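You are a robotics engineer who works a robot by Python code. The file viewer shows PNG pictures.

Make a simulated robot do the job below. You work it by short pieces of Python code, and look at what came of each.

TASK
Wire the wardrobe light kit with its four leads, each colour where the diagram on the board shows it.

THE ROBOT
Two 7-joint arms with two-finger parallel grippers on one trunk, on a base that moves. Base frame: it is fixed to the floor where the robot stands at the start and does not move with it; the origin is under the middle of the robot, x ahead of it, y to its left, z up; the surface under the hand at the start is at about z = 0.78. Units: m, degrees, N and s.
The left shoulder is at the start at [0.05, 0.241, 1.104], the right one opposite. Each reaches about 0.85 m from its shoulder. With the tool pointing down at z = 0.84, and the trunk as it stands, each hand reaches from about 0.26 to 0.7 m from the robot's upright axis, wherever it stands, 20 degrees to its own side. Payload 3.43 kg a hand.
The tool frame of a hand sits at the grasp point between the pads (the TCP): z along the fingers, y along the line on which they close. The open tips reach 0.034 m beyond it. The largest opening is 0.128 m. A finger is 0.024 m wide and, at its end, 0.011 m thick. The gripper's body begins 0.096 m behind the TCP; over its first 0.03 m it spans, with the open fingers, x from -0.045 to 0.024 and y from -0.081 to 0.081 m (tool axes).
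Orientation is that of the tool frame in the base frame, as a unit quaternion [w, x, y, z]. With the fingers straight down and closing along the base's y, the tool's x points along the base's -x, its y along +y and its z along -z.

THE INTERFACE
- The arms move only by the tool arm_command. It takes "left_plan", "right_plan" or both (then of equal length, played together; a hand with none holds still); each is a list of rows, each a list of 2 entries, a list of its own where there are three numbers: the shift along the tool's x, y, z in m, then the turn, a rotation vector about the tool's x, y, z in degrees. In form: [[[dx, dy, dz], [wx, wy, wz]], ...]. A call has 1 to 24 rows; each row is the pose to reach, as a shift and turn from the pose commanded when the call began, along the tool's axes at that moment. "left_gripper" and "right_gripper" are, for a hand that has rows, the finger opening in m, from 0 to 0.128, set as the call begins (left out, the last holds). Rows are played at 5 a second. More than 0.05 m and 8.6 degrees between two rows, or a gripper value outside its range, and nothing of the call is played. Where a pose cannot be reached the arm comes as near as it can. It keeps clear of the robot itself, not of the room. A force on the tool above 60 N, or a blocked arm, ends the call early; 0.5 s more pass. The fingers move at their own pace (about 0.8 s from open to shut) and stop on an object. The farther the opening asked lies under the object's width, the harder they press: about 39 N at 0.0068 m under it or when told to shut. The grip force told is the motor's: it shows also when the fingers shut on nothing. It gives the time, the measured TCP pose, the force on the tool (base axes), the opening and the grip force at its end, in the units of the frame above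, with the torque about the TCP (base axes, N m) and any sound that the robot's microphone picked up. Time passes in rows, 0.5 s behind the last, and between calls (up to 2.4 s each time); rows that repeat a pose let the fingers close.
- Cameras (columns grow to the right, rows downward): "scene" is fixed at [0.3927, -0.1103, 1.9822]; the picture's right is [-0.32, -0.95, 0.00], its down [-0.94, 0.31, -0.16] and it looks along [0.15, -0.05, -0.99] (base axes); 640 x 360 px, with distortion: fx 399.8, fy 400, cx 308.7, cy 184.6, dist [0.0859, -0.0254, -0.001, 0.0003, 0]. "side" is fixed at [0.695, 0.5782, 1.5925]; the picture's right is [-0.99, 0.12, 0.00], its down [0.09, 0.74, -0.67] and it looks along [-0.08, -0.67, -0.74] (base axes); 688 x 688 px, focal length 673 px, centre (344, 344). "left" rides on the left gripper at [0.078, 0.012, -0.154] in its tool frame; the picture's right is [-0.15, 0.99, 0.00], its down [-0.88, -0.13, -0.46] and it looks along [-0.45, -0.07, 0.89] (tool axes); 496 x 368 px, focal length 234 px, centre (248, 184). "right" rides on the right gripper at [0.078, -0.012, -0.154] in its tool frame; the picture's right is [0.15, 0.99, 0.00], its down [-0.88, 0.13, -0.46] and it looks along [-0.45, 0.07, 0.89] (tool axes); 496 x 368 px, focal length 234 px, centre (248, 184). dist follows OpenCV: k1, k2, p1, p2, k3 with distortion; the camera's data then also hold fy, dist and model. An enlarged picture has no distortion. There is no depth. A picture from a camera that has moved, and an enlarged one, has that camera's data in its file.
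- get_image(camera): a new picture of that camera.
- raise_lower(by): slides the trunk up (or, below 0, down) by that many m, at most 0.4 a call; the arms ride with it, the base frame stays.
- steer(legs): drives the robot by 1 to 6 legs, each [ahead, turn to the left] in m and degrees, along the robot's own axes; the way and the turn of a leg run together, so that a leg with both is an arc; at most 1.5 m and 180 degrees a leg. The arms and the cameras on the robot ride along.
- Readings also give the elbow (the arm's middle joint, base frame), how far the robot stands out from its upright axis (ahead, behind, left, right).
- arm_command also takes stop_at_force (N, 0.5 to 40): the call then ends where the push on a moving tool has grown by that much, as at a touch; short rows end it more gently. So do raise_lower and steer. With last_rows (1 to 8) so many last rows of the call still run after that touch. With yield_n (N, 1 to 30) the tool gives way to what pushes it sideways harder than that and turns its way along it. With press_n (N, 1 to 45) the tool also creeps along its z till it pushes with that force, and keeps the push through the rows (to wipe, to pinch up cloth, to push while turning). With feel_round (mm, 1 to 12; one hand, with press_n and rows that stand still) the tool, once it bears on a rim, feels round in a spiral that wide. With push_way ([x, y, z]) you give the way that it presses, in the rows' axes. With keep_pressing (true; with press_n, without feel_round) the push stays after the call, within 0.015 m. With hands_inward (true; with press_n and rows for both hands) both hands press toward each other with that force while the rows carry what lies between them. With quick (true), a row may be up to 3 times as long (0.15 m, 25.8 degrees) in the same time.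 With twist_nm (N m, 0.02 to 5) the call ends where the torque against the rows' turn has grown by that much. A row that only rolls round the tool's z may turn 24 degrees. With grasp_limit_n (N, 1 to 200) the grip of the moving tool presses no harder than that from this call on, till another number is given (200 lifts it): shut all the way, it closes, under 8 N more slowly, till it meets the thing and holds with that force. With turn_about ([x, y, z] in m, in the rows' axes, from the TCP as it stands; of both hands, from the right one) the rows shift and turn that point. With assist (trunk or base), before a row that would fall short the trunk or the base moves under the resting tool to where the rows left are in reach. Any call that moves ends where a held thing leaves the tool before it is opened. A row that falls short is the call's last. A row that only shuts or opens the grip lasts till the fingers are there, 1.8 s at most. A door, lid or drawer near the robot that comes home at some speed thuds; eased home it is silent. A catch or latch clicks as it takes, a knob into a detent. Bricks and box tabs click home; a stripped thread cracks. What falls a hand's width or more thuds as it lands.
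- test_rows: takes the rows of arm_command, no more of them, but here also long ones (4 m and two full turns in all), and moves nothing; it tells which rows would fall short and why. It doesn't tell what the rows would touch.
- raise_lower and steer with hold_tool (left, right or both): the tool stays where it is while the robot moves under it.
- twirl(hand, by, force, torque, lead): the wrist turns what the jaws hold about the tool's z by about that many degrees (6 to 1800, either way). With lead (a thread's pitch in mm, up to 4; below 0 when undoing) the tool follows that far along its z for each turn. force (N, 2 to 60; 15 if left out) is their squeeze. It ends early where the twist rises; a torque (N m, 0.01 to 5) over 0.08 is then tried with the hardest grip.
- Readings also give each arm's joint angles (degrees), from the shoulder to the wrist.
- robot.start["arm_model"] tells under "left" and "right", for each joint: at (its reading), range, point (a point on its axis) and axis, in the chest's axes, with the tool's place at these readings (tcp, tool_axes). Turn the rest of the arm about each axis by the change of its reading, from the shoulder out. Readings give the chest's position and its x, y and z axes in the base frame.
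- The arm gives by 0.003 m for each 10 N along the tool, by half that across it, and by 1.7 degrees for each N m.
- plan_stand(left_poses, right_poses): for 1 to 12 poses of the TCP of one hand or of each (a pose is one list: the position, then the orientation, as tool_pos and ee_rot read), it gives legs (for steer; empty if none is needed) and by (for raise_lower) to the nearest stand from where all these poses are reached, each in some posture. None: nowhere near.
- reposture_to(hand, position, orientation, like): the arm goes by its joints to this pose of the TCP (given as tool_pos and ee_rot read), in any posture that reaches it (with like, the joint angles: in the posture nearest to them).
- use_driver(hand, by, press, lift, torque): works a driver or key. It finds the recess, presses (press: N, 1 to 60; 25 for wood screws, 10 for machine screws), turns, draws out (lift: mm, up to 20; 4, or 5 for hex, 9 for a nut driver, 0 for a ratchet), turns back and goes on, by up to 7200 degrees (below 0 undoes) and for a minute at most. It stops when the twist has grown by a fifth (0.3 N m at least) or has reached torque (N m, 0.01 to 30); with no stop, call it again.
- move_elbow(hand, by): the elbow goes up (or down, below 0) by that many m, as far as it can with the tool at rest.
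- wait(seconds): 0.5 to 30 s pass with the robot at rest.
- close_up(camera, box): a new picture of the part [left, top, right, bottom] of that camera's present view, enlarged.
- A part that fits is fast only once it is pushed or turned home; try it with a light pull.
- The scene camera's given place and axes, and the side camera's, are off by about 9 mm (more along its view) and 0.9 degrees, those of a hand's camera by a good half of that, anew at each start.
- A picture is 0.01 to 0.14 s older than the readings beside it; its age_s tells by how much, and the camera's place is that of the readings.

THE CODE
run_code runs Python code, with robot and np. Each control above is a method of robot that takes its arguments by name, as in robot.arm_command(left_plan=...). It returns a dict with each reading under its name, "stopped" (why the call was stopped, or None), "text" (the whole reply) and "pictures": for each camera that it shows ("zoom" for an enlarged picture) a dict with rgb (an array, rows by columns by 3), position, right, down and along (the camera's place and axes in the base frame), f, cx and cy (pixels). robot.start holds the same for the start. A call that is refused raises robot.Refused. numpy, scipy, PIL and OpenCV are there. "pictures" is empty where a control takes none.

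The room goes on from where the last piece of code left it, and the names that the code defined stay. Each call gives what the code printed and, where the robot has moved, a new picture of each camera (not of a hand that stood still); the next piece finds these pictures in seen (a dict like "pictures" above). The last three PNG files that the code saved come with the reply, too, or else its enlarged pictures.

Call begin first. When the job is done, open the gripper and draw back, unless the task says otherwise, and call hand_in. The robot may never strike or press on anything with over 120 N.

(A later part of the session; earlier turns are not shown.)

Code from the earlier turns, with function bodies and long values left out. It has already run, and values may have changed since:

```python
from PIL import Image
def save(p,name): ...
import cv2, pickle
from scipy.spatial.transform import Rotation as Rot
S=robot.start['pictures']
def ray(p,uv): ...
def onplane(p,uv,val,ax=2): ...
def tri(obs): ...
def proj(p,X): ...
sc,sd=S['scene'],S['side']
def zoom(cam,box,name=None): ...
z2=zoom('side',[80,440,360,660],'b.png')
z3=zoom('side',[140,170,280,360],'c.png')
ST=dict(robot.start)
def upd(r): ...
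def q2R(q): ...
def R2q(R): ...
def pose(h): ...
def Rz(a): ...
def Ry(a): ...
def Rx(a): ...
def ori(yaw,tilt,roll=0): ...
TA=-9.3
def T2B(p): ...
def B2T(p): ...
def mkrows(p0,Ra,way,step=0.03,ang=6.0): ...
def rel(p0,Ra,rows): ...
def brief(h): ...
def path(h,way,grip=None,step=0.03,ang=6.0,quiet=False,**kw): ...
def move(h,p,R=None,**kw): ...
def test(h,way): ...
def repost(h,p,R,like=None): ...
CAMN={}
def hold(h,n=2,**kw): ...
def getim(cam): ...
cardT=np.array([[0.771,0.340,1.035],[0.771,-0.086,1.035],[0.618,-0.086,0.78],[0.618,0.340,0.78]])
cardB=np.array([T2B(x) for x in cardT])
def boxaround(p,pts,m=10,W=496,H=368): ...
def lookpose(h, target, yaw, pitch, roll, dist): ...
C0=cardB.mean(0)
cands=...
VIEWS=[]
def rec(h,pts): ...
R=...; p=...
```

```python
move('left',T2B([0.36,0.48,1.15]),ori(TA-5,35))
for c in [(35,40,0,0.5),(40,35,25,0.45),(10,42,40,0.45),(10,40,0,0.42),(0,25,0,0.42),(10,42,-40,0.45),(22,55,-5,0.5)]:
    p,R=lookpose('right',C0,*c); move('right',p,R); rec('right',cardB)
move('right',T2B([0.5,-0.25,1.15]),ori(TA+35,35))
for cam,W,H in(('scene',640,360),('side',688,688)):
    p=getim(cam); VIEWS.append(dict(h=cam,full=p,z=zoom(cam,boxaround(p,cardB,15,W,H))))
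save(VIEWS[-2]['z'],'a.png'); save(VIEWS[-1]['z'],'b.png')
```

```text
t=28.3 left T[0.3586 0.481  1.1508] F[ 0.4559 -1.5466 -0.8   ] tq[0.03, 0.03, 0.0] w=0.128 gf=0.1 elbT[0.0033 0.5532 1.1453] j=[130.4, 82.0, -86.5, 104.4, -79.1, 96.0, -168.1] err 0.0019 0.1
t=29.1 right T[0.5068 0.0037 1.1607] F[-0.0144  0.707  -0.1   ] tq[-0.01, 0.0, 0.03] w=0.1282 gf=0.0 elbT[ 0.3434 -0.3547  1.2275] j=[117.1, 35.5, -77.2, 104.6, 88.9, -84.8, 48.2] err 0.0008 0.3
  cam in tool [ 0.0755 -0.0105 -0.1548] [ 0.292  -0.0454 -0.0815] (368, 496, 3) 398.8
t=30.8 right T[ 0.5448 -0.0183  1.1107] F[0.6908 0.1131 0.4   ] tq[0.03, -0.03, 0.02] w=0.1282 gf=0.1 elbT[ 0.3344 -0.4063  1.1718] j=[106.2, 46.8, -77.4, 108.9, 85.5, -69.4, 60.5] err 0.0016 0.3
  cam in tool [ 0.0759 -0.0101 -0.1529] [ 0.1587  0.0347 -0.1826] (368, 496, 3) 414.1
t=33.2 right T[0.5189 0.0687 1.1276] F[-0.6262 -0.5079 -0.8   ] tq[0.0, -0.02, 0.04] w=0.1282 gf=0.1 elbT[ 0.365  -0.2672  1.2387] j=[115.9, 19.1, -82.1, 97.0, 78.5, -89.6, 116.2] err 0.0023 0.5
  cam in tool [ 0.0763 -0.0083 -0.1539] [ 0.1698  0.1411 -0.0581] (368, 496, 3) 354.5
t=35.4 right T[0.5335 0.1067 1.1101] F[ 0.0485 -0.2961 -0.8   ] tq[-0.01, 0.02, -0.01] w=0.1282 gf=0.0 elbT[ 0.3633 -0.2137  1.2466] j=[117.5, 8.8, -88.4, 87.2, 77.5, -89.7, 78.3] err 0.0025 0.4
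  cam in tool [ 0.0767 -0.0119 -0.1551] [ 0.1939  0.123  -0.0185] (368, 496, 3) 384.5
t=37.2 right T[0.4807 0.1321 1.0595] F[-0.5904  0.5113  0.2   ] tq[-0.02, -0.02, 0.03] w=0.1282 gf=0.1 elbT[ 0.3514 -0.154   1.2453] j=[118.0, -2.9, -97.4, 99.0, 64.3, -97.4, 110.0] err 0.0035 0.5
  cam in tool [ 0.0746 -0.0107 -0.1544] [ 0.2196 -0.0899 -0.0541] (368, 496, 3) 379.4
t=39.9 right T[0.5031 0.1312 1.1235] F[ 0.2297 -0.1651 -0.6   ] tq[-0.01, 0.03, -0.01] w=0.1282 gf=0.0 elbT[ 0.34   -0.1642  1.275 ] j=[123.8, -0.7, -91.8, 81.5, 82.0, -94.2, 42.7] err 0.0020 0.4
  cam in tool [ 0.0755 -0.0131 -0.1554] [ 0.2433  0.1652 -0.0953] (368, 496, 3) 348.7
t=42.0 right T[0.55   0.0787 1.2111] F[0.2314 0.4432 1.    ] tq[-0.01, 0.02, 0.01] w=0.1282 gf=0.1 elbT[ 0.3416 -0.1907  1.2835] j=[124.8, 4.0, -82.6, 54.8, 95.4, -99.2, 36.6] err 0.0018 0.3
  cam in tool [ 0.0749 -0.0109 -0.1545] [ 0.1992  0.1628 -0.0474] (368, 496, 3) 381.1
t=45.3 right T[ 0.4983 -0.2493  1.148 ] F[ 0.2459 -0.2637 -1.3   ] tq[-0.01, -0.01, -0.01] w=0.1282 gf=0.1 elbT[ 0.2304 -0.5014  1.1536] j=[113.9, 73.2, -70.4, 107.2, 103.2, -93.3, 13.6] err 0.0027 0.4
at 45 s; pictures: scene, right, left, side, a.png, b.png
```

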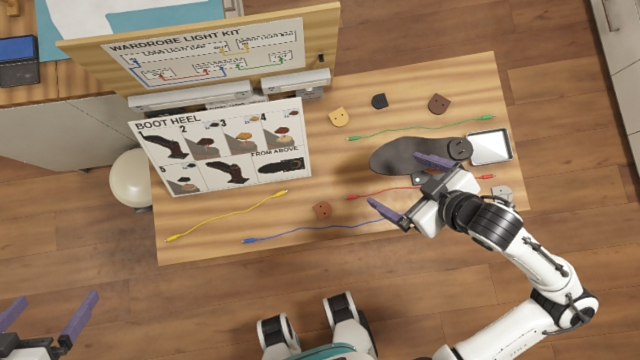

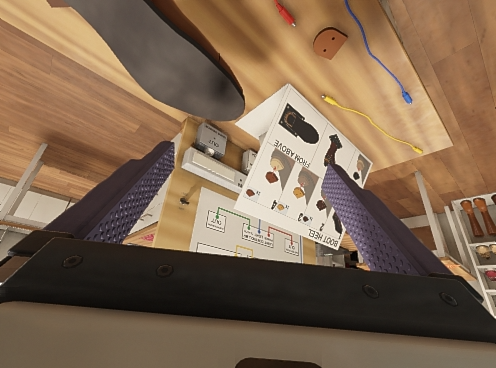

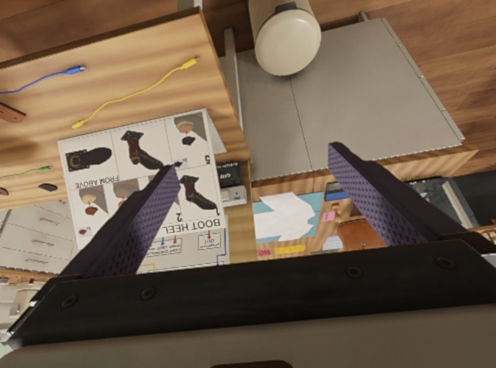

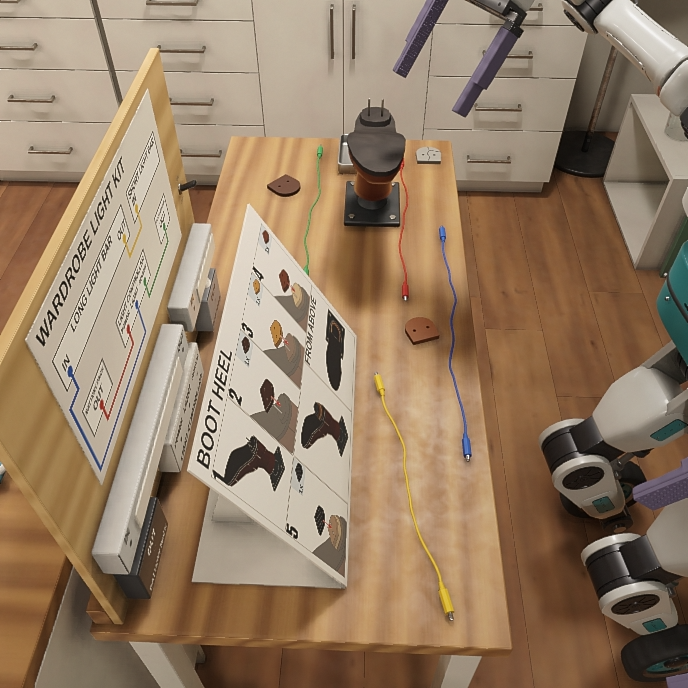

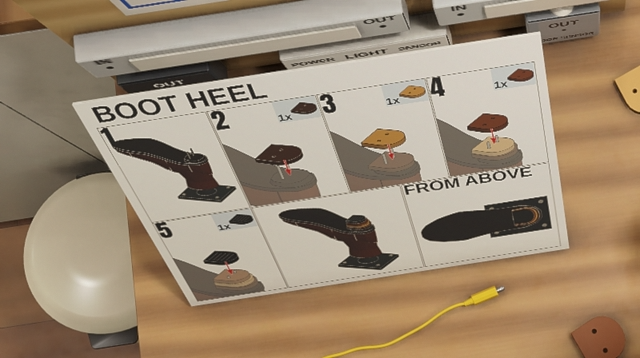

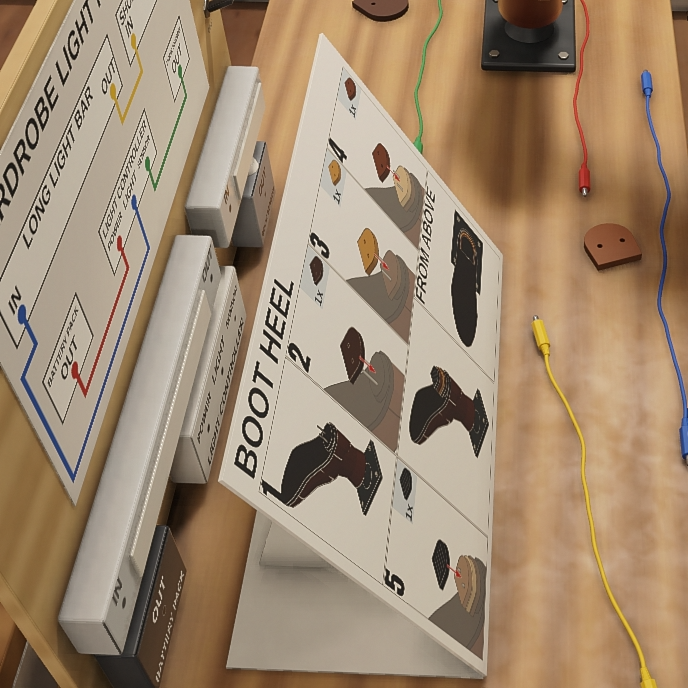

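```python
from scipy.optimize import least_squares
CAL={k:np.zeros(6) for k in('left','right','scene','side')}
def fix(p,cam,cal=None):
    c=(cal or CAL)[cam]
    Rc=np.stack([p['right'],p['down'],p['along']],1)
    U,_,Vt=np.linalg.svd(Rc); Rc=U@Vt
    q=dict(p); q['position']=np.array(p['position'])+Rc@c[:3]
    Rn=Rc@Rot.from_rotvec(c[3:]).as_matrix()
    q['right'],q['down'],q['along']=Rn[:,0],Rn[:,1],Rn[:,2]; return q
def projN(p,X):
    d=np.asarray(X)-p['position']; z=d@p['along']
    return np.stack([p['cx']+p['f']*(d@p['right'])/z,p['cy']+p['f']*(d@p['down'])/z],-1)
def rectify(p,O,e1,e2,W,H,res):
    a,b=np.meshgrid(np.arange(W)*res,np.arange(H)*res)
    X=O+a[...,None]*e1+b[...,None]*e2
    uv=projN(p,X).astype(np.float32)
    return cv2.remap(np.asarray(p['rgb']).astype(np.uint8),uv[...,0],uv[...,1],cv2.INTER_CUBIC)
def planefr(pl):
    Rp=Rot.from_rotvec(pl[3:]).as_matrix(); return pl[:3],Rp[:,0],Rp[:,1]
e1=cardB[1]-cardB[0]; e1/=np.linalg.norm(e1); e2=cardB[3]-cardB[0]; e2/=np.linalg.norm(e2)
PL=np.r_[cardB[0]-0.03*e1-0.03*e2,Rot.from_matrix(np.stack([e1,e2,np.cross(e1,e2)],1)).as_rotvec()]
res=0.0008;W,H=610,450
def gather(PL):
    O,e1,e2=planefr(PL)
    ims=[rectify(fix(v['z'],v['h']),O,e1,e2,W,H,res) for v in VIEWS]
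    g=[cv2.GaussianBlur(cv2.cvtColor(i,cv2.COLOR_RGB2GRAY),(0,0),1.0) for i in ims]
    ref=14
    mask=np.zeros_like(g[ref]); mask[60:-60,60:-60]=255
    pts=cv2.goodFeaturesToTrack(g[ref],150,0.02,14,mask=mask)[:,0].astype(int)
    obs=[]
    for j,(x,y) in enumerate(pts):
        t=g[ref][y-16:y+17,x-16:x+17]
        for i,gi in enumerate(g):
            s=SR;x0,y0=max(0,x-16-s),max(0,y-16-s)
            m=cv2.matchTemplate(gi[y0:y+17+s,x0:x+17+s],t,cv2.TM_CCOEFF_NORMED)
            _,mv,_,(mx,my)=cv2.minMaxLoc(m)
            if mv<0.9 or mx in(0,m.shape[1]-1) or my in(0,m.shape[0]-1): continue
            dx=0.5*(m[my,mx-1]-m[my,mx+1])/(m[my,mx-1]-2*mv+m[my,mx+1]); dy=0.5*(m[my-1,mx]-m[my+1,mx])/(m[my-1,mx]-2*mv+m[my+1,mx])
            X=O+(x0+mx+16+dx)*res*e1+(y0+my+16+dy)*res*e2
            obs.append((i,j,projN(fix(VIEWS[i]['z'],VIEWS[i]['h']),X)))
    return ims,pts,obs
SR=35
ims,pts,obs=gather(PL)
print(np.bincount([o[0] for o in obs]))
Image.fromarray(np.vstack([np.hstack(ims[i:i+4]) for i in range(0,16,4)])).resize((1220,900)).save('a.png')
```

```text
[137 131 132 125 117 132 143  71  39 101  89 123 120 104 150  10]
at 45 s; pictures: a.png
```

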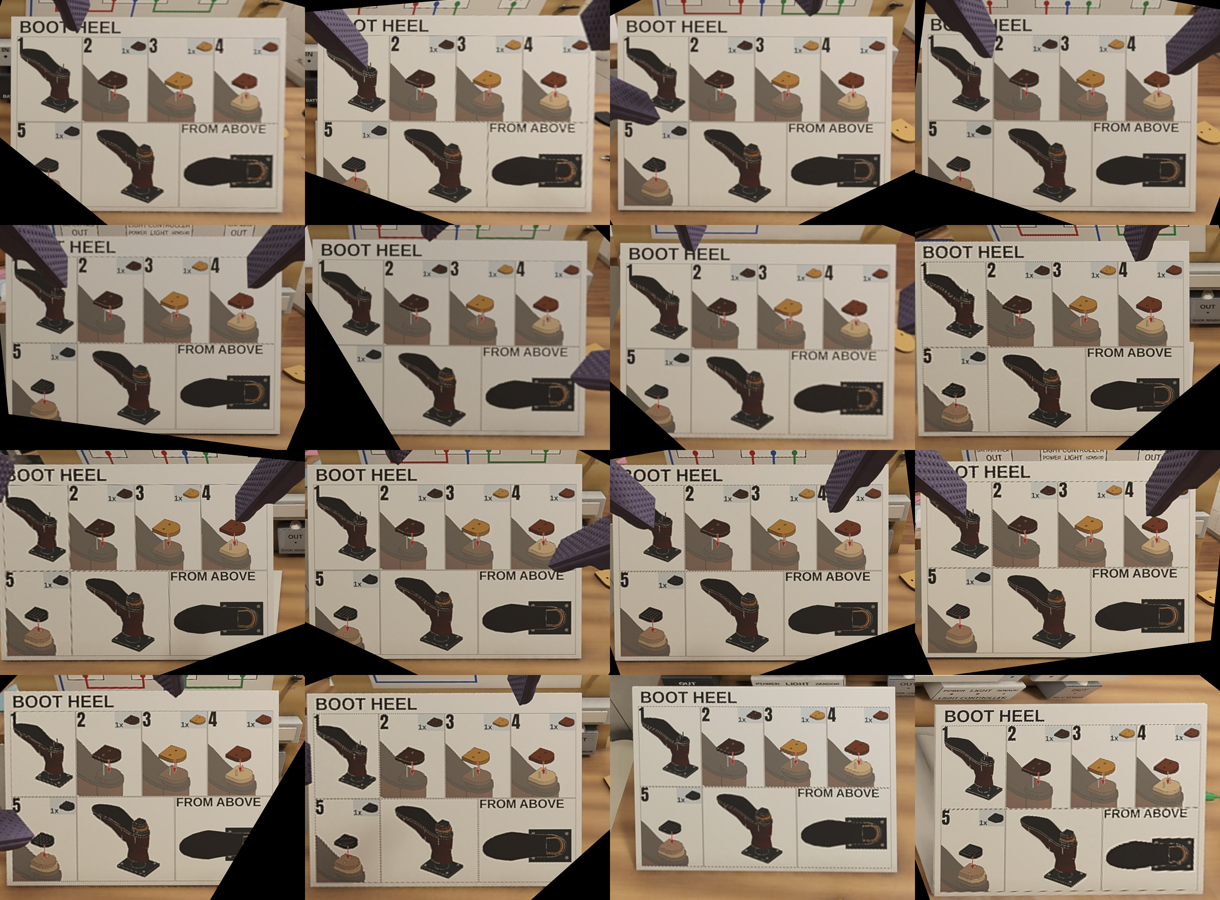

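```python
names=['left','right','scene','side']
def solve(obs,pts,PL,pervw=False):
    I=np.array([o[0] for o in obs]);J=np.array([o[1] for o in obs]);UV=np.array([o[2] for o in obs])
    def resid(x,out=False):
        cal={n:x[6*k:6*k+6] for k,n in enumerate(names)}
        Rp=Rot.from_rotvec(PL[3:]).as_matrix()@Rot.from_rotvec([x[24],x[25],0]).as_matrix()
        O=PL[:3]+Rp[:,2]*x[26]; n=Rp[:,2]
        X=np.zeros((len(I),3)); cams=[]
        for i,v in enumerate(VIEWS):
            p=fix(v['z'],v['h'],cal)
            if pervw and i<14: p=fix(p,'a',{'a':x[27+6*i:33+6*i]})
            cams.append(p); m=I==i
            d=((UV[m,0:1]-p['cx'])/p['f'])*p['right']+((UV[m,1:2]-p['cy'])/p['f'])*p['down']+p['along']
            X[m]=p['position']+d*(((O-p['position'])@n)/(d@n))[:,None]
        M=np.stack([np.bincount(J,X[:,k],len(pts)) for k in range(3)],1)/np.maximum(np.bincount(J,minlength=len(pts)),1)[:,None]
        r=(X-M[J])@Rp[:,:2]
        if out: return r,cal,np.r_[O,Rot.from_matrix(Rp).as_rotvec()]
        pri=[x[:24]/np.tile([.008]*3+[.015]*3,4)]
        if pervw: pri.append(x[27:]/np.tile([.0002]*3+[.0004]*3,14))
        return np.concatenate([r.ravel()/0.0003]+pri)
    x0=np.r_[np.concatenate([CAL[n] for n in names]),0,0,0]
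    if pervw: x0=np.r_[x0,np.zeros(84)]
    s=least_squares(resid,x0,loss='soft_l1',x_scale=0.001)
    r,cal,pl=resid(s.x,True)
    for i in range(16): print(i,(I==i).sum(),'mean mm',r[I==i].mean(0)*1000,'sd',r[I==i].std(0)*1000)
    for n in names: print(n,cal[n][:3]*1000,np.degrees(cal[n][3:]))
    return cal,pl,s
cal,PL,s=solve(obs,pts,PL); CAL.update(cal)
SR=8
ims,pts,obs=gather(PL)
cal,PL,s=solve(obs,pts,PL); CAL.update(cal)
O,e1,e2=planefr(PL); print(O,e1,e2,np.degrees(np.arctan2(e1[0],-e1[1])))
```

```text
0 137 mean mm [-1.0737  0.6353] sd [3.6116 1.6946]
1 131 mean mm [ 0.8777 -0.1602] sd [2.8099 1.731 ]
2 132 mean mm [-2.3433  0.4088] sd [2.1948 0.8877]
3 125 mean mm [0.0632 0.1358] sd [3.5561 0.427 ]
4 117 mean mm [ 1.1339 -0.2799] sd [5.429  1.4969]
5 132 mean mm [ 0.8286 -0.1338] sd [4.5116 0.3485]
6 143 mean mm [ 1.6346 -0.0582] sd [3.2163 0.9254]
7 71 mean mm [1.6927 0.9282] sd [5.2334 0.8608]
8 39 mean mm [ 1.0411 -0.0354] sd [5.3198 1.3776]
9 101 mean mm [-1.423  -0.1433] sd [3.1195 0.3792]
10 89 mean mm [-0.6767  0.3945] sd [2.1231 0.2603]
11 123 mean mm [-0.0739 -0.5047] sd [3.4317 2.2868]
12 120 mean mm [-0.3547 -0.0906] sd [2.5706 0.4225]
13 104 mean mm [ 0.3468 -0.8312] sd [3.1138 0.4439]
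14 150 mean mm [-0.651   0.1343] sd [3.0275 0.9029]
15 10 mean mm [ 1.4133 -2.4172] sd [10.5907  9.1316]
left [-4.1331 -8.4856 23.4534] [-0.4045  0.7744 -0.8689]
right [-5.9148 -5.5645 23.6559] [ 0.189   0.7113 -0.3707]
scene [-12.3353  -2.2878  56.1945] [-0.7551 -0.5905 -1.0092]
side [ 35.0949 127.4532  92.3568] [ 7.9471 -2.0263  2.762 ]
0 139 mean mm [-0.8903  0.7222] sd [0.4801 0.1325]
1 125 mean mm [0.8462 0.0327] sd [0.3504 0.1569]
2 134 mean mm [-1.9546  0.5694] sd [0.448  0.2278]
3 126 mean mm [-0.0981  0.1132] sd [0.8394 0.1389]
4 122 mean mm [ 0.3428 -0.1716] sd [0.4909 0.2697]
5 132 mean mm [ 0.3531 -0.1117] sd [0.8357 0.1944]
6 146 mean mm [ 2.2126 -0.2116] sd [1.1107 0.2149]
7 135 mean mm [0.2402 0.3944] sd [0.4536 0.2294]
8 127 mean mm [-0.0288 -0.1696] sd [0.4211 0.2797]
9 138 mean mm [-1.4654 -0.1041] sd [0.7454 0.2108]
10 121 mean mm [-0.4446  0.4723] sd [0.876  0.1922]
11 118 mean mm [ 0.9217 -0.0928] sd [0.3359 0.2016]
12 131 mean mm [ 0.1421 -0.1534] sd [0.3689 0.1749]
13 144 mean mm [-0.1127 -1.2067] sd [0.61   0.1783]
14 150 mean mm [-0.0209  0.0124] sd [0.439 0.098]
15 1 mean mm [ 0.016  -0.0058] sd [0. 0.]
left [-3.6459 -4.0576 10.6095] [-0.3765  0.619  -0.5646]
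right [-3.4161 -2.1042 10.5014] [ 0.0757  0.2735 -0.2318]
scene [-1.6741  8.2147 23.2161] [-0.3736 -0.8299 -0.7232]
side [4.1007 3.2968 0.1745] [-0.6278  0.8729 -0.092 ]
[0.8197 0.2406 1.0703] [-0.1605 -0.987  -0.0007] [-0.491   0.0804 -0.8674] -9.233822717310504
at 45 s; pictures: none, as the robot has not moved
```

```python
def solve2(obs,pts,PL,usetool=False,sp=0.0007,sa=0.0015):
    I=np.array([o[0] for o in obs]);J=np.array([o[1] for o in obs]);UV=np.array([o[2] for o in obs])
    base=[]
    for v in VIEWS:
        p=dict(v['z'])
        if usetool and 'tp' in v:
            h=v['h']; p['position']=v['tp']+v['tR']@np.array([0.078,0.012 if h=='left' else -0.012,-0.154]); Rc=v['tR']@CAMN[h][1]
            p['right'],p['down'],p['along']=Rc.T
        base.append(p)
    def resid(x,out=False):
        cal={n:x[6*k:6*k+6] for k,n in enumerate(names)}
        Rp=Rot.from_rotvec(PL[3:]).as_matrix()@Rot.from_rotvec([x[24],x[25],0]).as_matrix()
        O=PL[:3]+Rp[:,2]*x[26]; n=Rp[:,2]
        X=np.zeros((len(I),3)); cams=[]
        for i,v in enumerate(VIEWS):
            p=base[i]
            if i<14:
                d=x[27+6*i:33+6*i]; p=dict(p); Rd=Rot.from_rotvec(d[3:]).as_matrix()
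                p['position']=p['position']+d[:3]
                for k in('right','down','along'): p[k]=Rd@p[k]
            p=fix(p,v['h'],cal)
            cams.append(p); m=I==i
            d=((UV[m,0:1]-p['cx'])/p['f'])*p['right']+((UV[m,1:2]-p['cy'])/p['f'])*p['down']+p['along']
            X[m]=p['position']+d*(((O-p['position'])@n)/(d@n))[:,None]
        M=np.stack([np.bincount(J,X[:,k],len(pts)) for k in range(3)],1)/np.maximum(np.bincount(J,minlength=len(pts)),1)[:,None]
        r=np.zeros((len(I),2))
        for i,p in enumerate(cams):
            m=I==i; r[m]=projN(p,M[J[m]])-UV[m]
        if out: return r,cal,np.r_[O,Rot.from_matrix(Rp).as_rotvec()]
        rr=r.ravel()/0.3; rr=np.sign(rr)*np.sqrt(2*(np.sqrt(1+rr**2)-1))
        return np.concatenate([rr,x[:24]/np.r_[np.tile([.004]*3+[.007]*3,2),np.tile([.008]*3+[.012]*3,2)],x[27:]/np.tile([sp]*3+[sa]*3,14)])
    x0=np.zeros(27+84)
    s=least_squares(resid,x0,x_scale=0.001,max_nfev=40)
    r,cal,pl=resid(s.x,True)
    print('cost',s.cost,'px rms by view',np.array([r[I==i].std() if (I==i).any() else 0 for i in range(16)]).round(2))
    pv=s.x[27:].reshape(14,6); print('per view sd',pv[:,:3].std(0)*1000,np.degrees(pv[:,3:].std(0)))
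    cov=np.sqrt(np.diag(np.linalg.inv(s.jac.T@s.jac)))
    for k,n in enumerate(names): print(n,cal[n][:3]*1000,np.degrees(cal[n][3:]),'+-',(cov[6*k:6*k+3]*1000).round(1),np.degrees(cov[6*k+3:6*k+6]).round(2))
    return cal,pl,s
obs1=[o for o in obs if o[0]<15]
cal,PL2,s=solve2(obs1,pts,PL)
calT,PLT,sT=solve2(obs1,pts,PL,usetool=True)
print(planefr(PL2))
```

```text
cost 889.9720704452552 px rms by view [0.29 0.21 0.19 0.62 0.31 0.47 0.55 0.21 0.29 0.48 0.56 0.28 0.22 0.38 0.32 0.  ]
per view sd [0.6046 0.6442 0.459 ] [0.0539 0.0373 0.0446]
left [-2.1603 -0.2052  3.1085] [-0.1056  0.2757 -0.2298] +- [0.6 0.8 1.8] [0.07 0.07 0.09]
right [-1.9037 -0.4134  2.4906] [ 0.0339 -0.0165  0.1845] +- [0.6 0.8 1.8] [0.07 0.07 0.09]
scene [4.5149 7.9169 5.3426] [-0.6034 -0.9981 -0.2991] +- [1.5 1.2 4.2] [0.06 0.07 0.08]
side [ 0.  0. -0.] [0. 0. 0.] +- [8. 8. 8.] [0.69 0.69 0.69]
cost 887.9424836191761 px rms by view [0.29 0.21 0.19 0.62 0.31 0.47 0.55 0.21 0.29 0.48 0.55 0.28 0.22 0.38 0.32 0.  ]
per view sd [0.4286 0.4022 0.6034] [0.0368 0.0429 0.0515]
left [-3.4472  0.3629  0.5722] [-0.0177  0.4211 -0.0721] +- [0.6 0.8 1.8] [0.07 0.07 0.09]
right [-1.2422  1.4518  1.1793] [0.2317 0.0812 0.1276] +- [0.6 0.8 1.8] [0.07 0.07 0.09]
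scene [6.6237 8.3631 0.1669] [-0.6167 -1.0358 -0.322 ] +- [1.6 1.2 4.2] [0.06 0.07 0.08]
side [ 0. -0. -0.] [ 0. -0.  0.] +- [8. 8. 8.] [0.69 0.69 0.69]
(array([0.8198, 0.2406, 1.0703]), array([-0.1631, -0.9866,  0.0008]), array([-0.494 ,  0.0809, -0.8657]))
at 45 s; pictures: none, as the robot has not moved
```

```python
CAL.update(cal); PL=PL2
SR=45
ims,pts,obs=gather(PL); o15=[o for o in obs if o[0]==15]
SR=5
ims,pts,obs=gather(PL); obs=[o for o in obs if o[0]<15]+o15
print(np.bincount([o[0] for o in obs]))
cal,PL,s=solve2(obs,pts,PL); CAL.update(cal)
SR=4
ims,pts,obs=gather(PL)
cal,PL,s=solve2(obs,pts,PL); CAL.update(cal)
calT,PLT,sT=solve2(obs,pts,PL,usetool=True)
print(planefr(PL))
print(np.c_[s.x[27:].reshape(14,6)[:,:3]*1000,sT.x[27:].reshape(14,6)[:,:3]*1000].round(1))
Image.fromarray(np.mean(ims[:16],0).astype(np.uint8)).resize((1220,900)).save('a.png')
```

```text
[134 132 141 125 127 135 143 140 132 139 130 127 138 146 150 140]
cost 465.0764821703538 px rms by view [0.16 0.18 0.14 0.18 0.23 0.16 0.1  0.18 0.14 0.14 0.28 0.2  0.21 0.16 0.15 0.2 ]
per view sd [0.5726 0.6053 0.479 ] [0.0548 0.0361 0.0493]
left [-2.1982 -0.3556  3.2285] [-0.1097  0.2742 -0.2041] +- [0.6 0.7 1.7] [0.07 0.07 0.08]
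right [-2.0206 -0.799   2.5724] [-0.0009 -0.0079  0.2026] +- [0.6 0.7 1.7] [0.07 0.07 0.08]
scene [4.8112 7.7945 5.8194] [-0.6113 -1.0183 -0.2838] +- [1.5 1.2 3.9] [0.07 0.07 0.08]
side [-3.8057 -4.0017 -1.8027] [-0.0254  0.1726  0.3227] +- [1.2 1.2 3.1] [0.07 0.07 0.07]
cost 392.7764402792034 px rms by view [0.16 0.15 0.13 0.17 0.18 0.16 0.11 0.21 0.14 0.18 0.21 0.12 0.18 0.11 0.08 0.15]
per view sd [0.569  0.6377 0.4698] [0.0541 0.0371 0.0475]
left [-2.2059 -0.379   3.1283] [-0.1161  0.2795 -0.2059] +- [0.6 0.7 1.7] [0.07 0.07 0.09]
right [-1.9658 -0.7322  2.5148] [ 0.0029 -0.009   0.1952] +- [0.6 0.7 1.7] [0.07 0.07 0.08]
scene [4.6329 7.933  5.7006] [-0.6048 -1.0099 -0.2859] +- [1.5 1.2 3.9] [0.07 0.07 0.08]
side [-3.5888 -3.8986 -2.0378] [-0.0196  0.1605  0.3315] +- [1.2 1.2 3.1] [0.07 0.07 0.07]
cost 388.65182762128904 px rms by view [0.16 0.15 0.13 0.17 0.18 0.16 0.11 0.2  0.14 0.18 0.21 0.12 0.18 0.11 0.08 0.15]
per view sd [0.3598 0.4081 0.6124] [0.0349 0.0337 0.0507]
left [-3.4573  0.0848  0.9602] [-0.0281  0.4207 -0.0489] +- [0.6 0.7 1.7] [0.07 0.07 0.09]
right [-1.3153  1.0142  1.556 ] [0.1994 0.0868 0.1382] +- [0.6 0.7 1.7] [0.07 0.07 0.08]
scene [6.5502 8.2754 1.3503] [-0.6183 -1.0459 -0.3065] +- [1.5 1.3 3.9] [0.07 0.07 0.08]
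side [-3.1232 -3.6447 -5.6252] [-0.0517  0.1509  0.3044] +- [1.2 1.2 3.1] [0.07 0.07 0.07]
(array([0.8198, 0.2406, 1.0703]), array([-0.1632, -0.9866,  0.0009]), array([-0.4934,  0.0808, -0.866 ]))
[[-0.3 -0.4  0.8  0.5 -0.2 -0.9]
 [-0.   0.5  0.5 -0.2  0.4 -0. ]
 [-0.3 -0.7  0.9 -0.5  0.6  0.7]
 [ 0.7 -0.1 -0.4  0.3 -0.1  0.3]
 [ 1.3 -0.2 -0.6  0.  -0.2 -0.7]
 [-0.5  0.1  0.1 -0.4 -0.3 -0.5]
 [ 0.2  1.5 -0.3  0.4 -0.2  0.5]
 [ 0.2  0.2 -0.4 -0.2  0.  -0.1]
 [-0.6 -0.   0.4  0.1  0.6 -0.6]
 [-0.5 -1.5  0.1  0.5 -0.1  0.4]
 [ 0.7 -0.1 -0.4 -0.3 -0.9 -0.6]
 [ 0.3  0.1 -0.1  0.5  0.   0.4]
 [-0.3  0.4  0.2 -0.5 -0.2  1.3]
 [-0.7  0.3 -0.5 -0.2  0.6 -0.1]]
at 45 s; pictures: a.png
```

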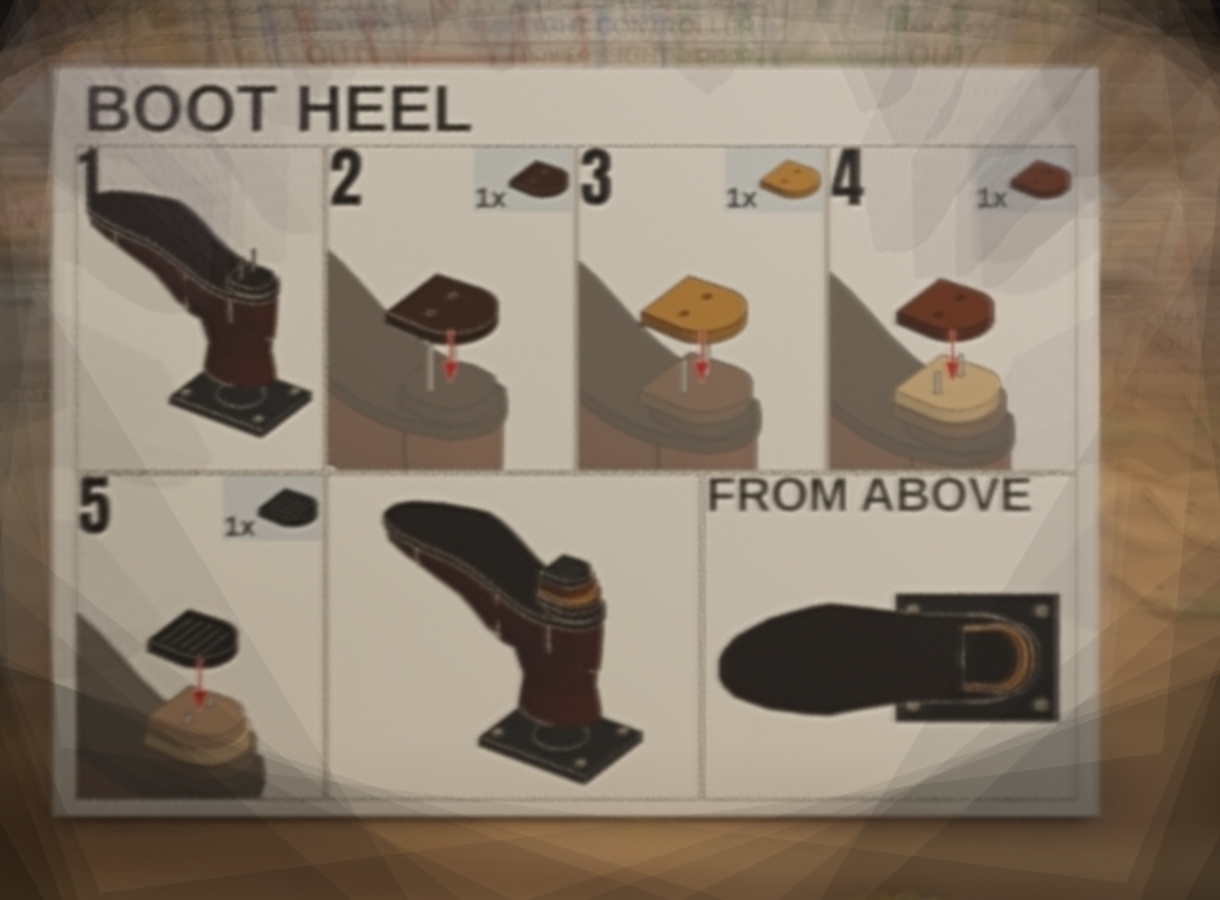

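```python
TA=-9.39
CALT=calT
def campose(p,h):
    a=fix(p,h)
    if h not in('left','right'): return a
    tp,tR=pose(h); q=dict(p); q['position']=tp+tR@np.array([0.078,0.012 if h=='left' else -0.012,-0.154]); Rc=tR@CAMN[h][1]
    q['right'],q['down'],q['along']=Rc.T; b=fix(q,h,CALT)
    if np.linalg.norm(a['position']-b['position'])>0.005: print('pose sources differ',a['position']-b['position']); return a
    a['position']=(a['position']+b['position'])/2
    for k in('right','down','along'): a[k]=(a[k]+b[k])/np.linalg.norm(a[k]+b[k])
    return a
def cz(cam,box,name=None): return campose(zoom(cam,box,name),cam)
def cim(cam,name=None):
    p=getim(cam)
    if name: save(p,name)
    return campose(p,cam)
def onT(p,uv,val,ax=2):
    o,d=ray(p,uv); o,d=B2T(o),B2T(d); return o+d*(val-o[ax])/d[ax]
O,e1,e2=planefr(PL)
CARD0=np.array([B2T(O+a*0.0004*e1+b*0.0004*e2) for a,b in((53,68),(1099,68),(1099,817),(53,817))]); print(CARD0)
scC,sdC=fix(sc,'scene'),fix(sd,'side')
for k,(a,b) in {'table nearL':((159,265),(511,650)),'table near R':((529,209),(451,139)),'table far R':((493,51),(230,137)),
'board top R':((340,2),(157,48)),'diag TL':((100,45),(27,341)),'diag TR':((303,17),(148,91)),'diag BL':((146,88),(102,483)),'diag BR':((305,66),(181,235)),
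'yellow L':((170,239),(447,603)),'yellow R':((282,193),(379,383)),'blue L':((249,241),(466,448)),'blue R':((410,213),(442,233)),'red L':((352,197),(405,291)),'green R':((487,117),(320,151)),'boot toe':((369,165),(378,173)),'boot pins':((460,147),(376,101))}.items():
    X,e=tri([(scC,a),(sdC,b)]);print(k,B2T(X),e)
z2c=fix(z2,'side');z3c=fix(z3,'side'); zs=fix(VIEWS[14]['z'],'scene')
for k,uv in {'foot back L':(275,428),'foot front L':(654,442),'strut base':(324,277),'strut base2':(430,280),'board base front':(107,531),'board base back':(82,530),'table corner':(25,549)}.items(): print(k,onT(z2c,uv,0.782))
for k,(a,pb,b) in {'long IN':((110,71),z2c,(125,333)),'long OUT':((382,31),z3c,(247,651)),'short IN':((461,15),z3c,(287,500))}.items():
    X,e=tri([(zs,a),(pb,b)]);print(k,B2T(X),e)
```

```text
[[ 0.7559  0.3499  1.0467]
 [ 0.7559 -0.0685  1.0471]
 [ 0.6061 -0.0687  0.7876]
 [ 0.6061  0.3497  0.7873]]
table nearL [0.4141 0.4124 0.7764] [0.0012, 0.0012]
table near R [ 0.413  -0.6717  0.7909] [0.0003, 0.0003]
table far R [ 0.9095 -0.6819  0.778 ] [0.0016, 0.0016]
board top R [ 0.8744 -0.1729  1.2113] [0.0031, 0.0031]
diag TL [0.8683 0.3247 1.1943] [0.0008, 0.0008]
diag TR [ 0.8695 -0.095   1.1918] [0.0008, 0.0008]
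diag BL [0.8672 0.3253 0.9735] [0.0016, 0.0016]
diag BR [ 0.8685 -0.0932  0.9689] [0.0003, 0.0003]
yellow L [0.485  0.3676 0.793 ] [0.0012, 0.0012]
yellow R [0.5689 0.0269 0.7848] [0.0001, 0.0001]
blue L [0.4436 0.1425 0.7865] [0.001, 0.001]
blue R [ 0.4518 -0.3373  0.7913] [0.0001, 0.0001]
red L [ 0.5247 -0.1783  0.7878] [0.0001, 0.0001]
green R [ 0.7018 -0.6167  0.7881] [0.0003, 0.0003]
boot toe [ 0.5767 -0.2096  1.0042] [0.0032, 0.0032]
boot pins [ 0.584  -0.4353  1.003 ] [0.0007, 0.0007]
foot back L [0.7982 0.3497 0.782 ]
foot front L [0.6073 0.3493 0.782 ]
strut base [0.7878 0.2664 0.782 ]
strut base2 [0.7307 0.2659 0.782 ]
board base front [0.8695 0.4034 0.782 ]
board base back [0.8817 0.4034 0.782 ]
table corner [0.9066 0.4133 0.782 ]
long IN [0.8369 0.365  0.9155] [0.0017, 0.0017]
long OUT [0.8357 0.0869 0.9166] [0.0022, 0.0022]
short IN [0.8381 0.0055 0.916 ] [0.0003, 0.0003]
at 45 s; pictures: none, as the robot has not moved
```

```python
for k,(a,b) in {'kneeL':((272,322),(606,555)),'kneeR':((338,299),(562,437))}.items():
    X,e=tri([(scC,a),(sdC,b)]);print(k,X,e)
move('right',T2B([0.62,-0.36,1.16]),ori(TA+70,50))
cz('right',[100,30,400,250],'a.png')
move('left',T2B([0.50,0.58,1.05]),ori(TA-50,50))
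cz('left',[100,30,400,250],'b.png')
```

```text
kneeL [0.1803 0.1187 0.4731] [0.0007, 0.0007]
kneeR [ 0.1787 -0.1295  0.477 ] [0.0036, 0.0036]
t=47.2 right T[ 0.6202 -0.3612  1.1607] F[0. 0. 1.] tq[-0.02, 0.02, 0.02] w=0.1282 gf=0.0 elbT[ 0.3107 -0.4411  1.1741] j=[109.1, 54.6, -69.4, 33.7, 116.6, -105.4, -64.8] err 0.0014 0.3
t=48.0 left T[0.368  0.4877 1.1445] F[ 0.0676  1.4302 -0.3   ] tq[-0.01, -0.01, 0.03] w=0.128 gf=0.1 elbT[0.0051 0.5532 1.1431] j=[128.8, 82.7, -87.0, 102.5, -78.3, 93.4, -172.6] err 0.1868 44.7
at 48 s; pictures: scene, right, left, side, a.png, b.png
```

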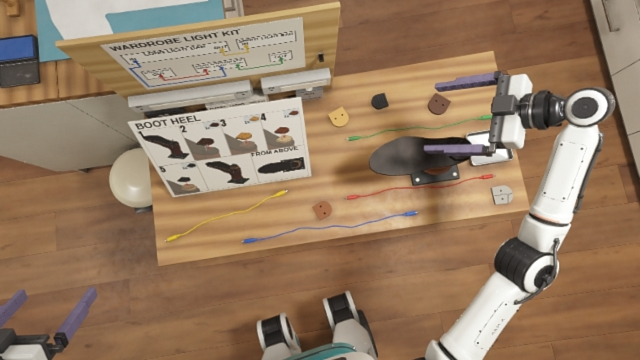

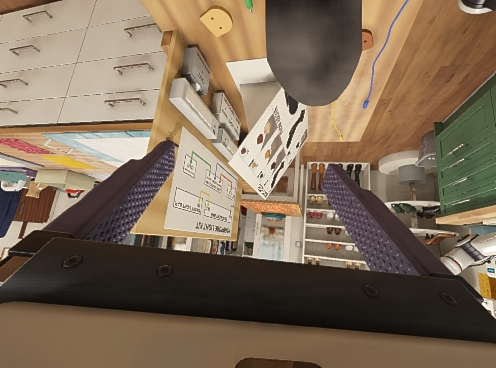

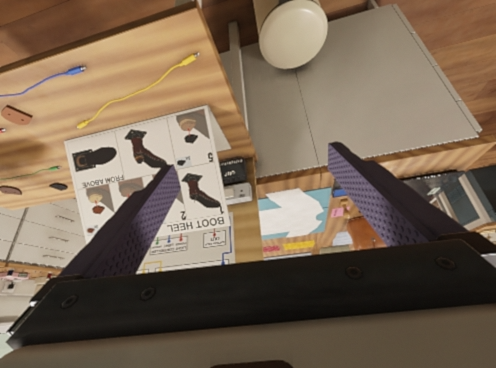

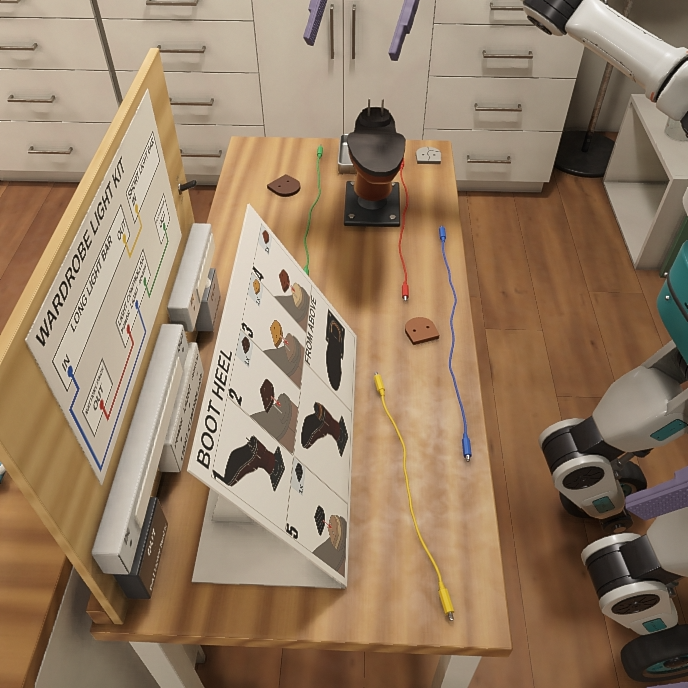

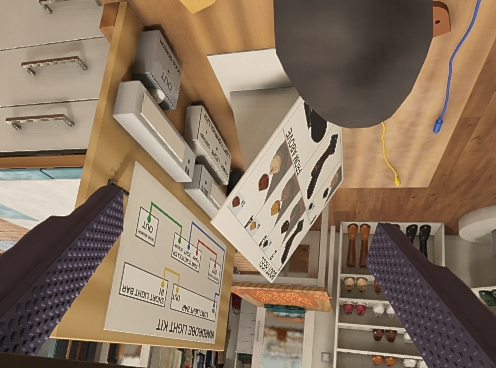

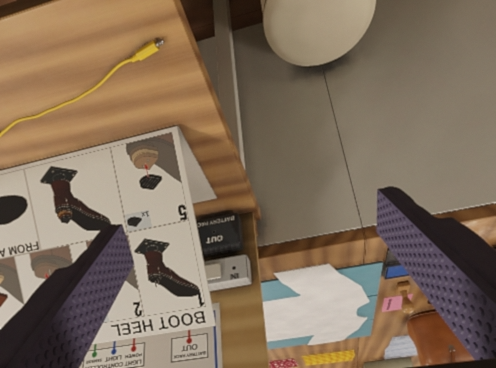

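```python
zr=cz('right',[160,40,320,160],'a.png')
def cardgrip(side,ang,depth=0.02,down=0.04):
    # fingers in the card's plane; ang=0: level from the side, 90: from above
    up=CARD0[0]-CARD0[3]; up/=np.linalg.norm(up); lat=np.array([0,1.,0])*side
    z=-(np.cos(np.radians(ang))*lat+np.sin(np.radians(ang))*up)
    nrm=np.array([-up[2],0,up[0]])
    c=CARD0[0 if side>0 else 1]-nrm*0.0025-up*down-lat*depth
    out=[]
    for s in(1,-1):
        y=s*nrm; x=np.cross(y,z); out.append((T2B(c),Rz(TA)@np.stack([x,y,z],1)))
    return out
for ang in(0,20,40):
    for p,R in cardgrip(1,ang):
        print(ang,B2T(p),'cam',B2T(p+R@[0.078,0,-0.154]),'wrist',B2T(p-0.235*R[:,2]),robot.plan_stand(left_poses=[list(map(float,p))+R2q(R)])['text'][:200])
```

```text
0 [0.7381 0.3299 1.0108] cam [0.7771 0.4839 1.0784] wrist [0.7381 0.5649 1.0108] legs: [[0.0, 18.4], [0.2372, 0.0], [0.0, -48.4]]
by: 0.0
0 [0.7381 0.3299 1.0108] cam [0.6991 0.4839 0.9433] wrist [0.7381 0.5649 1.0108] legs: [[0.0, 18.4], [0.2372, 0.0], [0.0, -48.4]]
by: 0.0
20 [0.7381 0.3299 1.0108] cam [0.8011 0.448  1.1199] wrist [0.7783 0.5508 1.0804] legs: [[0.0, 18.4], [0.2372, 0.0], [0.0, -48.4]]
by: 0.0
20 [0.7381 0.3299 1.0108] cam [0.7278 0.5013 0.993 ] wrist [0.7783 0.5508 1.0804] legs: [[0.0, 18.4], [0.2372, 0.0], [0.0, -48.4]]
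by: 0.0
40 [0.7381 0.3299 1.0108] cam [0.8175 0.3978 1.1483] wrist [0.8136 0.51   1.1417] legs: [[0.0, 18.4], [0.2372, 0.0], [0.0, -48.4]]
by: 0.0
40 [0.7381 0.3299 1.0108] cam [0.7577 0.4981 1.0448] wrist [0.8136 0.51   1.1417] legs: [[0.0, 18.4], [0.2372, 0.0], [0.0, -48.4]]
by: 0.0
at 48 s; pictures: scene, side, a.png
```

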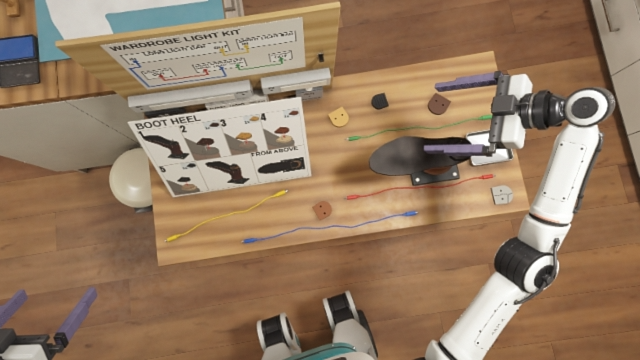

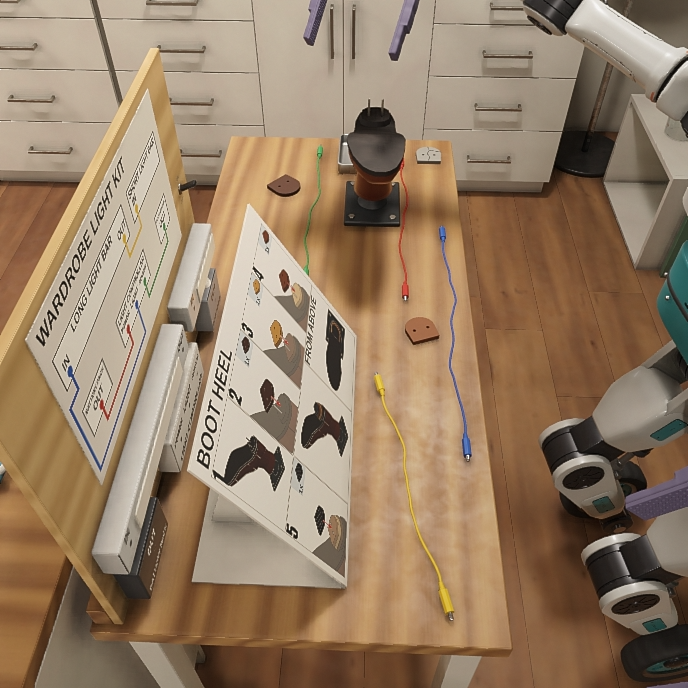

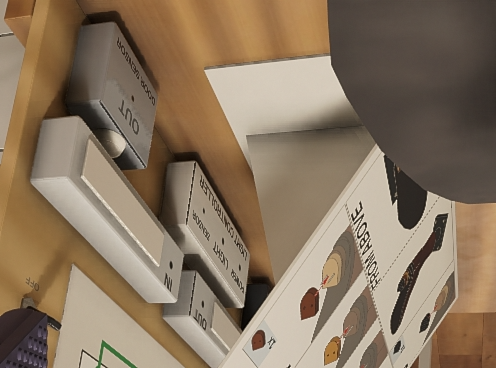

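```python
AM=robot.start['arm_model']
def chest():
    return np.array(ST['chest position']),np.array(ST['chest axes']).T
print(ST['chest axes'])
def rodr(a,t):
    K=np.array([[0,-a[2],a[1]],[a[2],0,-a[0]],[-a[1],a[0],0]]); return np.eye(3)+np.sin(t)*K+(1-np.cos(t))*K@K
AX={h:np.array(AM[h]['axis'])/np.linalg.norm(AM[h]['axis'],axis=1)[:,None] for h in AM}
def fk(h,q,ch=None):
    m=AM[h]; c,Rc=ch or chest(); R=Rc.copy(); t=c.copy(); P=[];A=[]
    for i in range(7):
        pt=np.array(m['point'][i]); P.append(R@pt+t); A.append(R@AX[h][i])
        Ri=rodr(AX[h][i],np.radians(q[i]-m['at'][i])); t=t+R@(pt-Ri@pt); R=R@Ri
    return R@np.array(m['tcp'])+t,R@np.array(m['tool_axes']).T,np.array(P),np.array(A)
for h in('left','right'):
    p,R,P,A=fk(h,ST[h+'_joint angles']); print(p-pose(h)[0],np.degrees(Rot.from_matrix(R.T@pose(h)[1]).as_rotvec()),P[3]-ST[h+'_elbow'],np.linalg.norm(P[3]-P[1]),np.linalg.norm(P[5]-P[3]))
RNG=np.array(AM['left']['range'])
def ik(h,p,R,q0,ch=None,it=60,center=0.0):
    q=np.array(q0,float); mid=RNG.mean(1); half=(RNG[:,1]-RNG[:,0])/2
    for k in range(it):
        pp,RR,P,A=fk(h,q,ch)
        e=np.r_[p-pp,0.3*Rot.from_matrix(R@RR.T).as_rotvec()]
        J=np.vstack([np.cross(A,pp-P).T,0.3*A.T])
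        Ji=J.T@np.linalg.inv(J@J.T+1e-4*np.eye(6))
        dq=np.degrees(Ji@e)
        if center and k<it-10: dq+=(np.eye(7)-Ji@J)@(-center*((q-mid)/half)**5)
        n=np.abs(dq).max()
        if n>20: dq*=20/n
        q=np.clip(q+dq,RNG[:,0],RNG[:,1])
        if not center and np.linalg.norm(e)<1e-4: break
    return q,np.linalg.norm(e)
def margin(q): return np.minimum(q-RNG[:,0],RNG[:,1]-q).min()
def postures(h,p,R,ch=None,n=25,show=6):
    rs=np.random.RandomState(0); out=[]
    for i in range(n):
        q,e=ik(h,p,R,RNG[:,0]+rs.rand(7)*(RNG[:,1]-RNG[:,0]),ch,80,15)
        if e<1e-3 and all(np.abs(q-o).max()>20 for o in out): out.append(q)
    out.sort(key=lambda q:-margin(q))
    for q in out[:show]: print('   ',q.round(0),'margin %.0f'%margin(q),'elbT',B2T(fk(h,q,ch)[2][3]).round(2))
    return out
def chestat(u,v,z=1.103,hd=0): return (T2B([u,v,z]),Rz(TA+hd))
for zc in(1.103,1.2):
  for tilt in(20,35):
    print('right insert, chest',zc,'tilt',tilt)
    for v in(-0.08,0.12,0.36):
        print('  v',v); postures('right',T2B([0.81,v,0.87]),ori(TA,tilt),chestat(0.24,0.2,zc),n=10,show=2)
```

```text
[[1.0, 0.0, 0.0001], [0.0, 1.0, 0.0002], [-0.0001, -0.0002, 1.0]]
[-0.0017  0.0004  0.0002] [-0.0365  0.0714  0.1007] [-0.0012  0.001  -0.0001] 0.31063918699713783 0.3007232414618803
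[-0.0004  0.0016  0.0005] [ 0.1991 -0.0505  0.1068] [-0.0011  0.0004 -0.0026] 0.3106667763248212 0.3006056413274499
right insert, chest 1.103 tilt 20
  v -0.08
    [  91.   52.  -94.   95. -104.   73. -134.] margin 38 elbT [ 0.5  -0.27  1.11]
    [ 79.  51. -77.  95.  70. -81.  44.] margin 34 elbT [ 0.5  -0.27  1.07]
  v 0.12
    [  96.   22. -100.   88. -103.   74. -112.] margin 41 elbT [ 0.58 -0.14  1.13]
    [ 80.  22. -78.  88.  63. -88.  63.] margin 27 elbT [ 0.58 -0.14  1.06]
  v 0.36
right insert, chest 1.103 tilt 35
  v -0.08
    [  85.   59.  -91.  109. -123.   65. -122.] margin 35 elbT [ 0.47 -0.3   1.09]
    [ 51.  51. -48. 109.  46. -81.  44.] margin 34 elbT [ 0.46 -0.27  0.99]
  v 0.12
    [  96.   25. -104.  101. -123.   71.  -95.] margin 41 elbT [ 0.58 -0.16  1.13]
    [ 81.  27. -86. 101.  48. -82.  76.] margin 33 elbT [ 0.57 -0.16  1.06]
  v 0.36
    [ 82. -18. -87.  56.  47. -81.  77.] margin 5 elbT [0.58 0.08 1.07]
    [  92.  -19. -102.   56. -116.   73.  -97.] margin 4 elbT [0.58 0.08 1.11]
right insert, chest 1.2 tilt 20
  v -0.08
    [  80.   50.  -96.   92. -112.   63. -132.] margin 40 elbT [ 0.5  -0.26  1.16]
    [ 44.  39. -41.  92.  45. -87.  32.] margin 28 elbT [ 0.47 -0.23  1.03]
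  v 0.12
    [  85.   21. -102.   84. -113.   68. -110.] margin 44 elbT [ 0.59 -0.13  1.17]
    [ 69.  21. -80.  84.  53. -81.  63.] margin 34 elbT [ 0.57 -0.13  1.1 ]
  v 0.36
right insert, chest 1.2 tilt 35
  v -0.08
    [ 22.  26. -15. 103.  21. -83.  19.] margin 32 elbT [ 0.41 -0.17  0.95]
    [  72.   56.  -92.  103. -136.   56. -118.] margin 28 elbT [ 0.47 -0.29  1.14]
  v 0.12
    [  84.   23. -107.   96. -135.   66.  -91.] margin 29 elbT [ 0.58 -0.15  1.16]
    [ 40.  14. -49.  96.  13. -88.  49.] margin 27 elbT [ 0.49 -0.1   0.97]
  v 0.36
    [ 67. -21. -84.  49.  31. -75.  75.] margin 2 elbT [0.55 0.09 1.09]
    [  79.  -22. -106.   49. -126.   67.  -96.] margin 1 elbT [0.56 0.09 1.14]
at 48 s; pictures: none, as the robot has not moved
```

```python
for ang in(0,20):
    for k,(p,R) in enumerate(cardgrip(1,ang,0.025,0.07)):
        print(ang,k); postures('left',p,R,chestat(0.19,0.16),n=12,show=3)
print('park'); postures('left',np.array([0.36,0.36,1.15]),ori(0,20),n=10,show=3)
postures('right',np.array([0.36,-0.33,1.15]),ori(0,20),n=10,show=3)
print(test('right',[(np.array([0.36,-0.33,1.2]),ori(0,20))]))
```

```text
0 0
    [ 70.  52. -79.  70.  -7.  72. -69.] margin 43 elbT [0.44 0.63 1.04]
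    [ 48.  42. -37.  70. -37.  79. -52.] margin 36 elbT [0.43 0.6  0.96]
    [ 42.  33. -18.  70. 127. -87. 136.] margin 28 elbT [0.43 0.56 0.92]
0 1
    [ 73.  52. -84.  70.  -4.  72. 109.] margin 43 elbT [0.44 0.63 1.04]
    [ 40.  28.  -9.  70. 119. -92. -41.] margin 23 elbT [0.43 0.54 0.91]
    [  98.   47. -128.   70. -155.  -75.  -89.] margin 9 elbT [0.46 0.62 1.12]
20 0
    [ 72.  44. -65.  61. -34.  87. -53.] margin 28 elbT [0.47 0.6  1.04]
    [ 62.  38. -42.  61. 129. -94. 134.] margin 21 elbT [0.47 0.58 1.  ]
    [ 108.   37. -139.   61. -162.  -83.   98.] margin 2 elbT [0.49 0.58 1.17]
20 1
    [ 85.  46. -90.  61. -18.  83. 118.] margin 32 elbT [0.47 0.61 1.08]
    [ 58.  34. -31.  61. 121. -99. -43.] margin 16 elbT [0.47 0.57 0.98]
    [ 108.   38. -139.   61. -163.  -83.  -81.] margin 1 elbT [0.49 0.58 1.17]
park
    [ 10. 120.  26. 113. 122. -91.  32.] margin 24 elbT [-0.04  0.51  1.27]
    [   7.  117.   31.  113.  -59.   94. -146.] margin 21 elbT [-0.04  0.51  1.26]
    [ 134.   74.  -84.  113.  -71.  114. -137.] margin 1 elbT [0.04 0.55 1.18]
    [  4. 121.  34. 115. 123. -91.  38.] margin 24 elbT [ 0.13 -0.49  1.27]
    [   2.  119.   37.  115.  -58.   92. -141.] margin 23 elbT [ 0.14 -0.49  1.27]
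    [ 135.   70.  -85.  115.  -69.  112. -131.] margin 3 elbT [ 0.22 -0.5   1.19]
every row is in reach
at 48 s; pictures: scene, side
```

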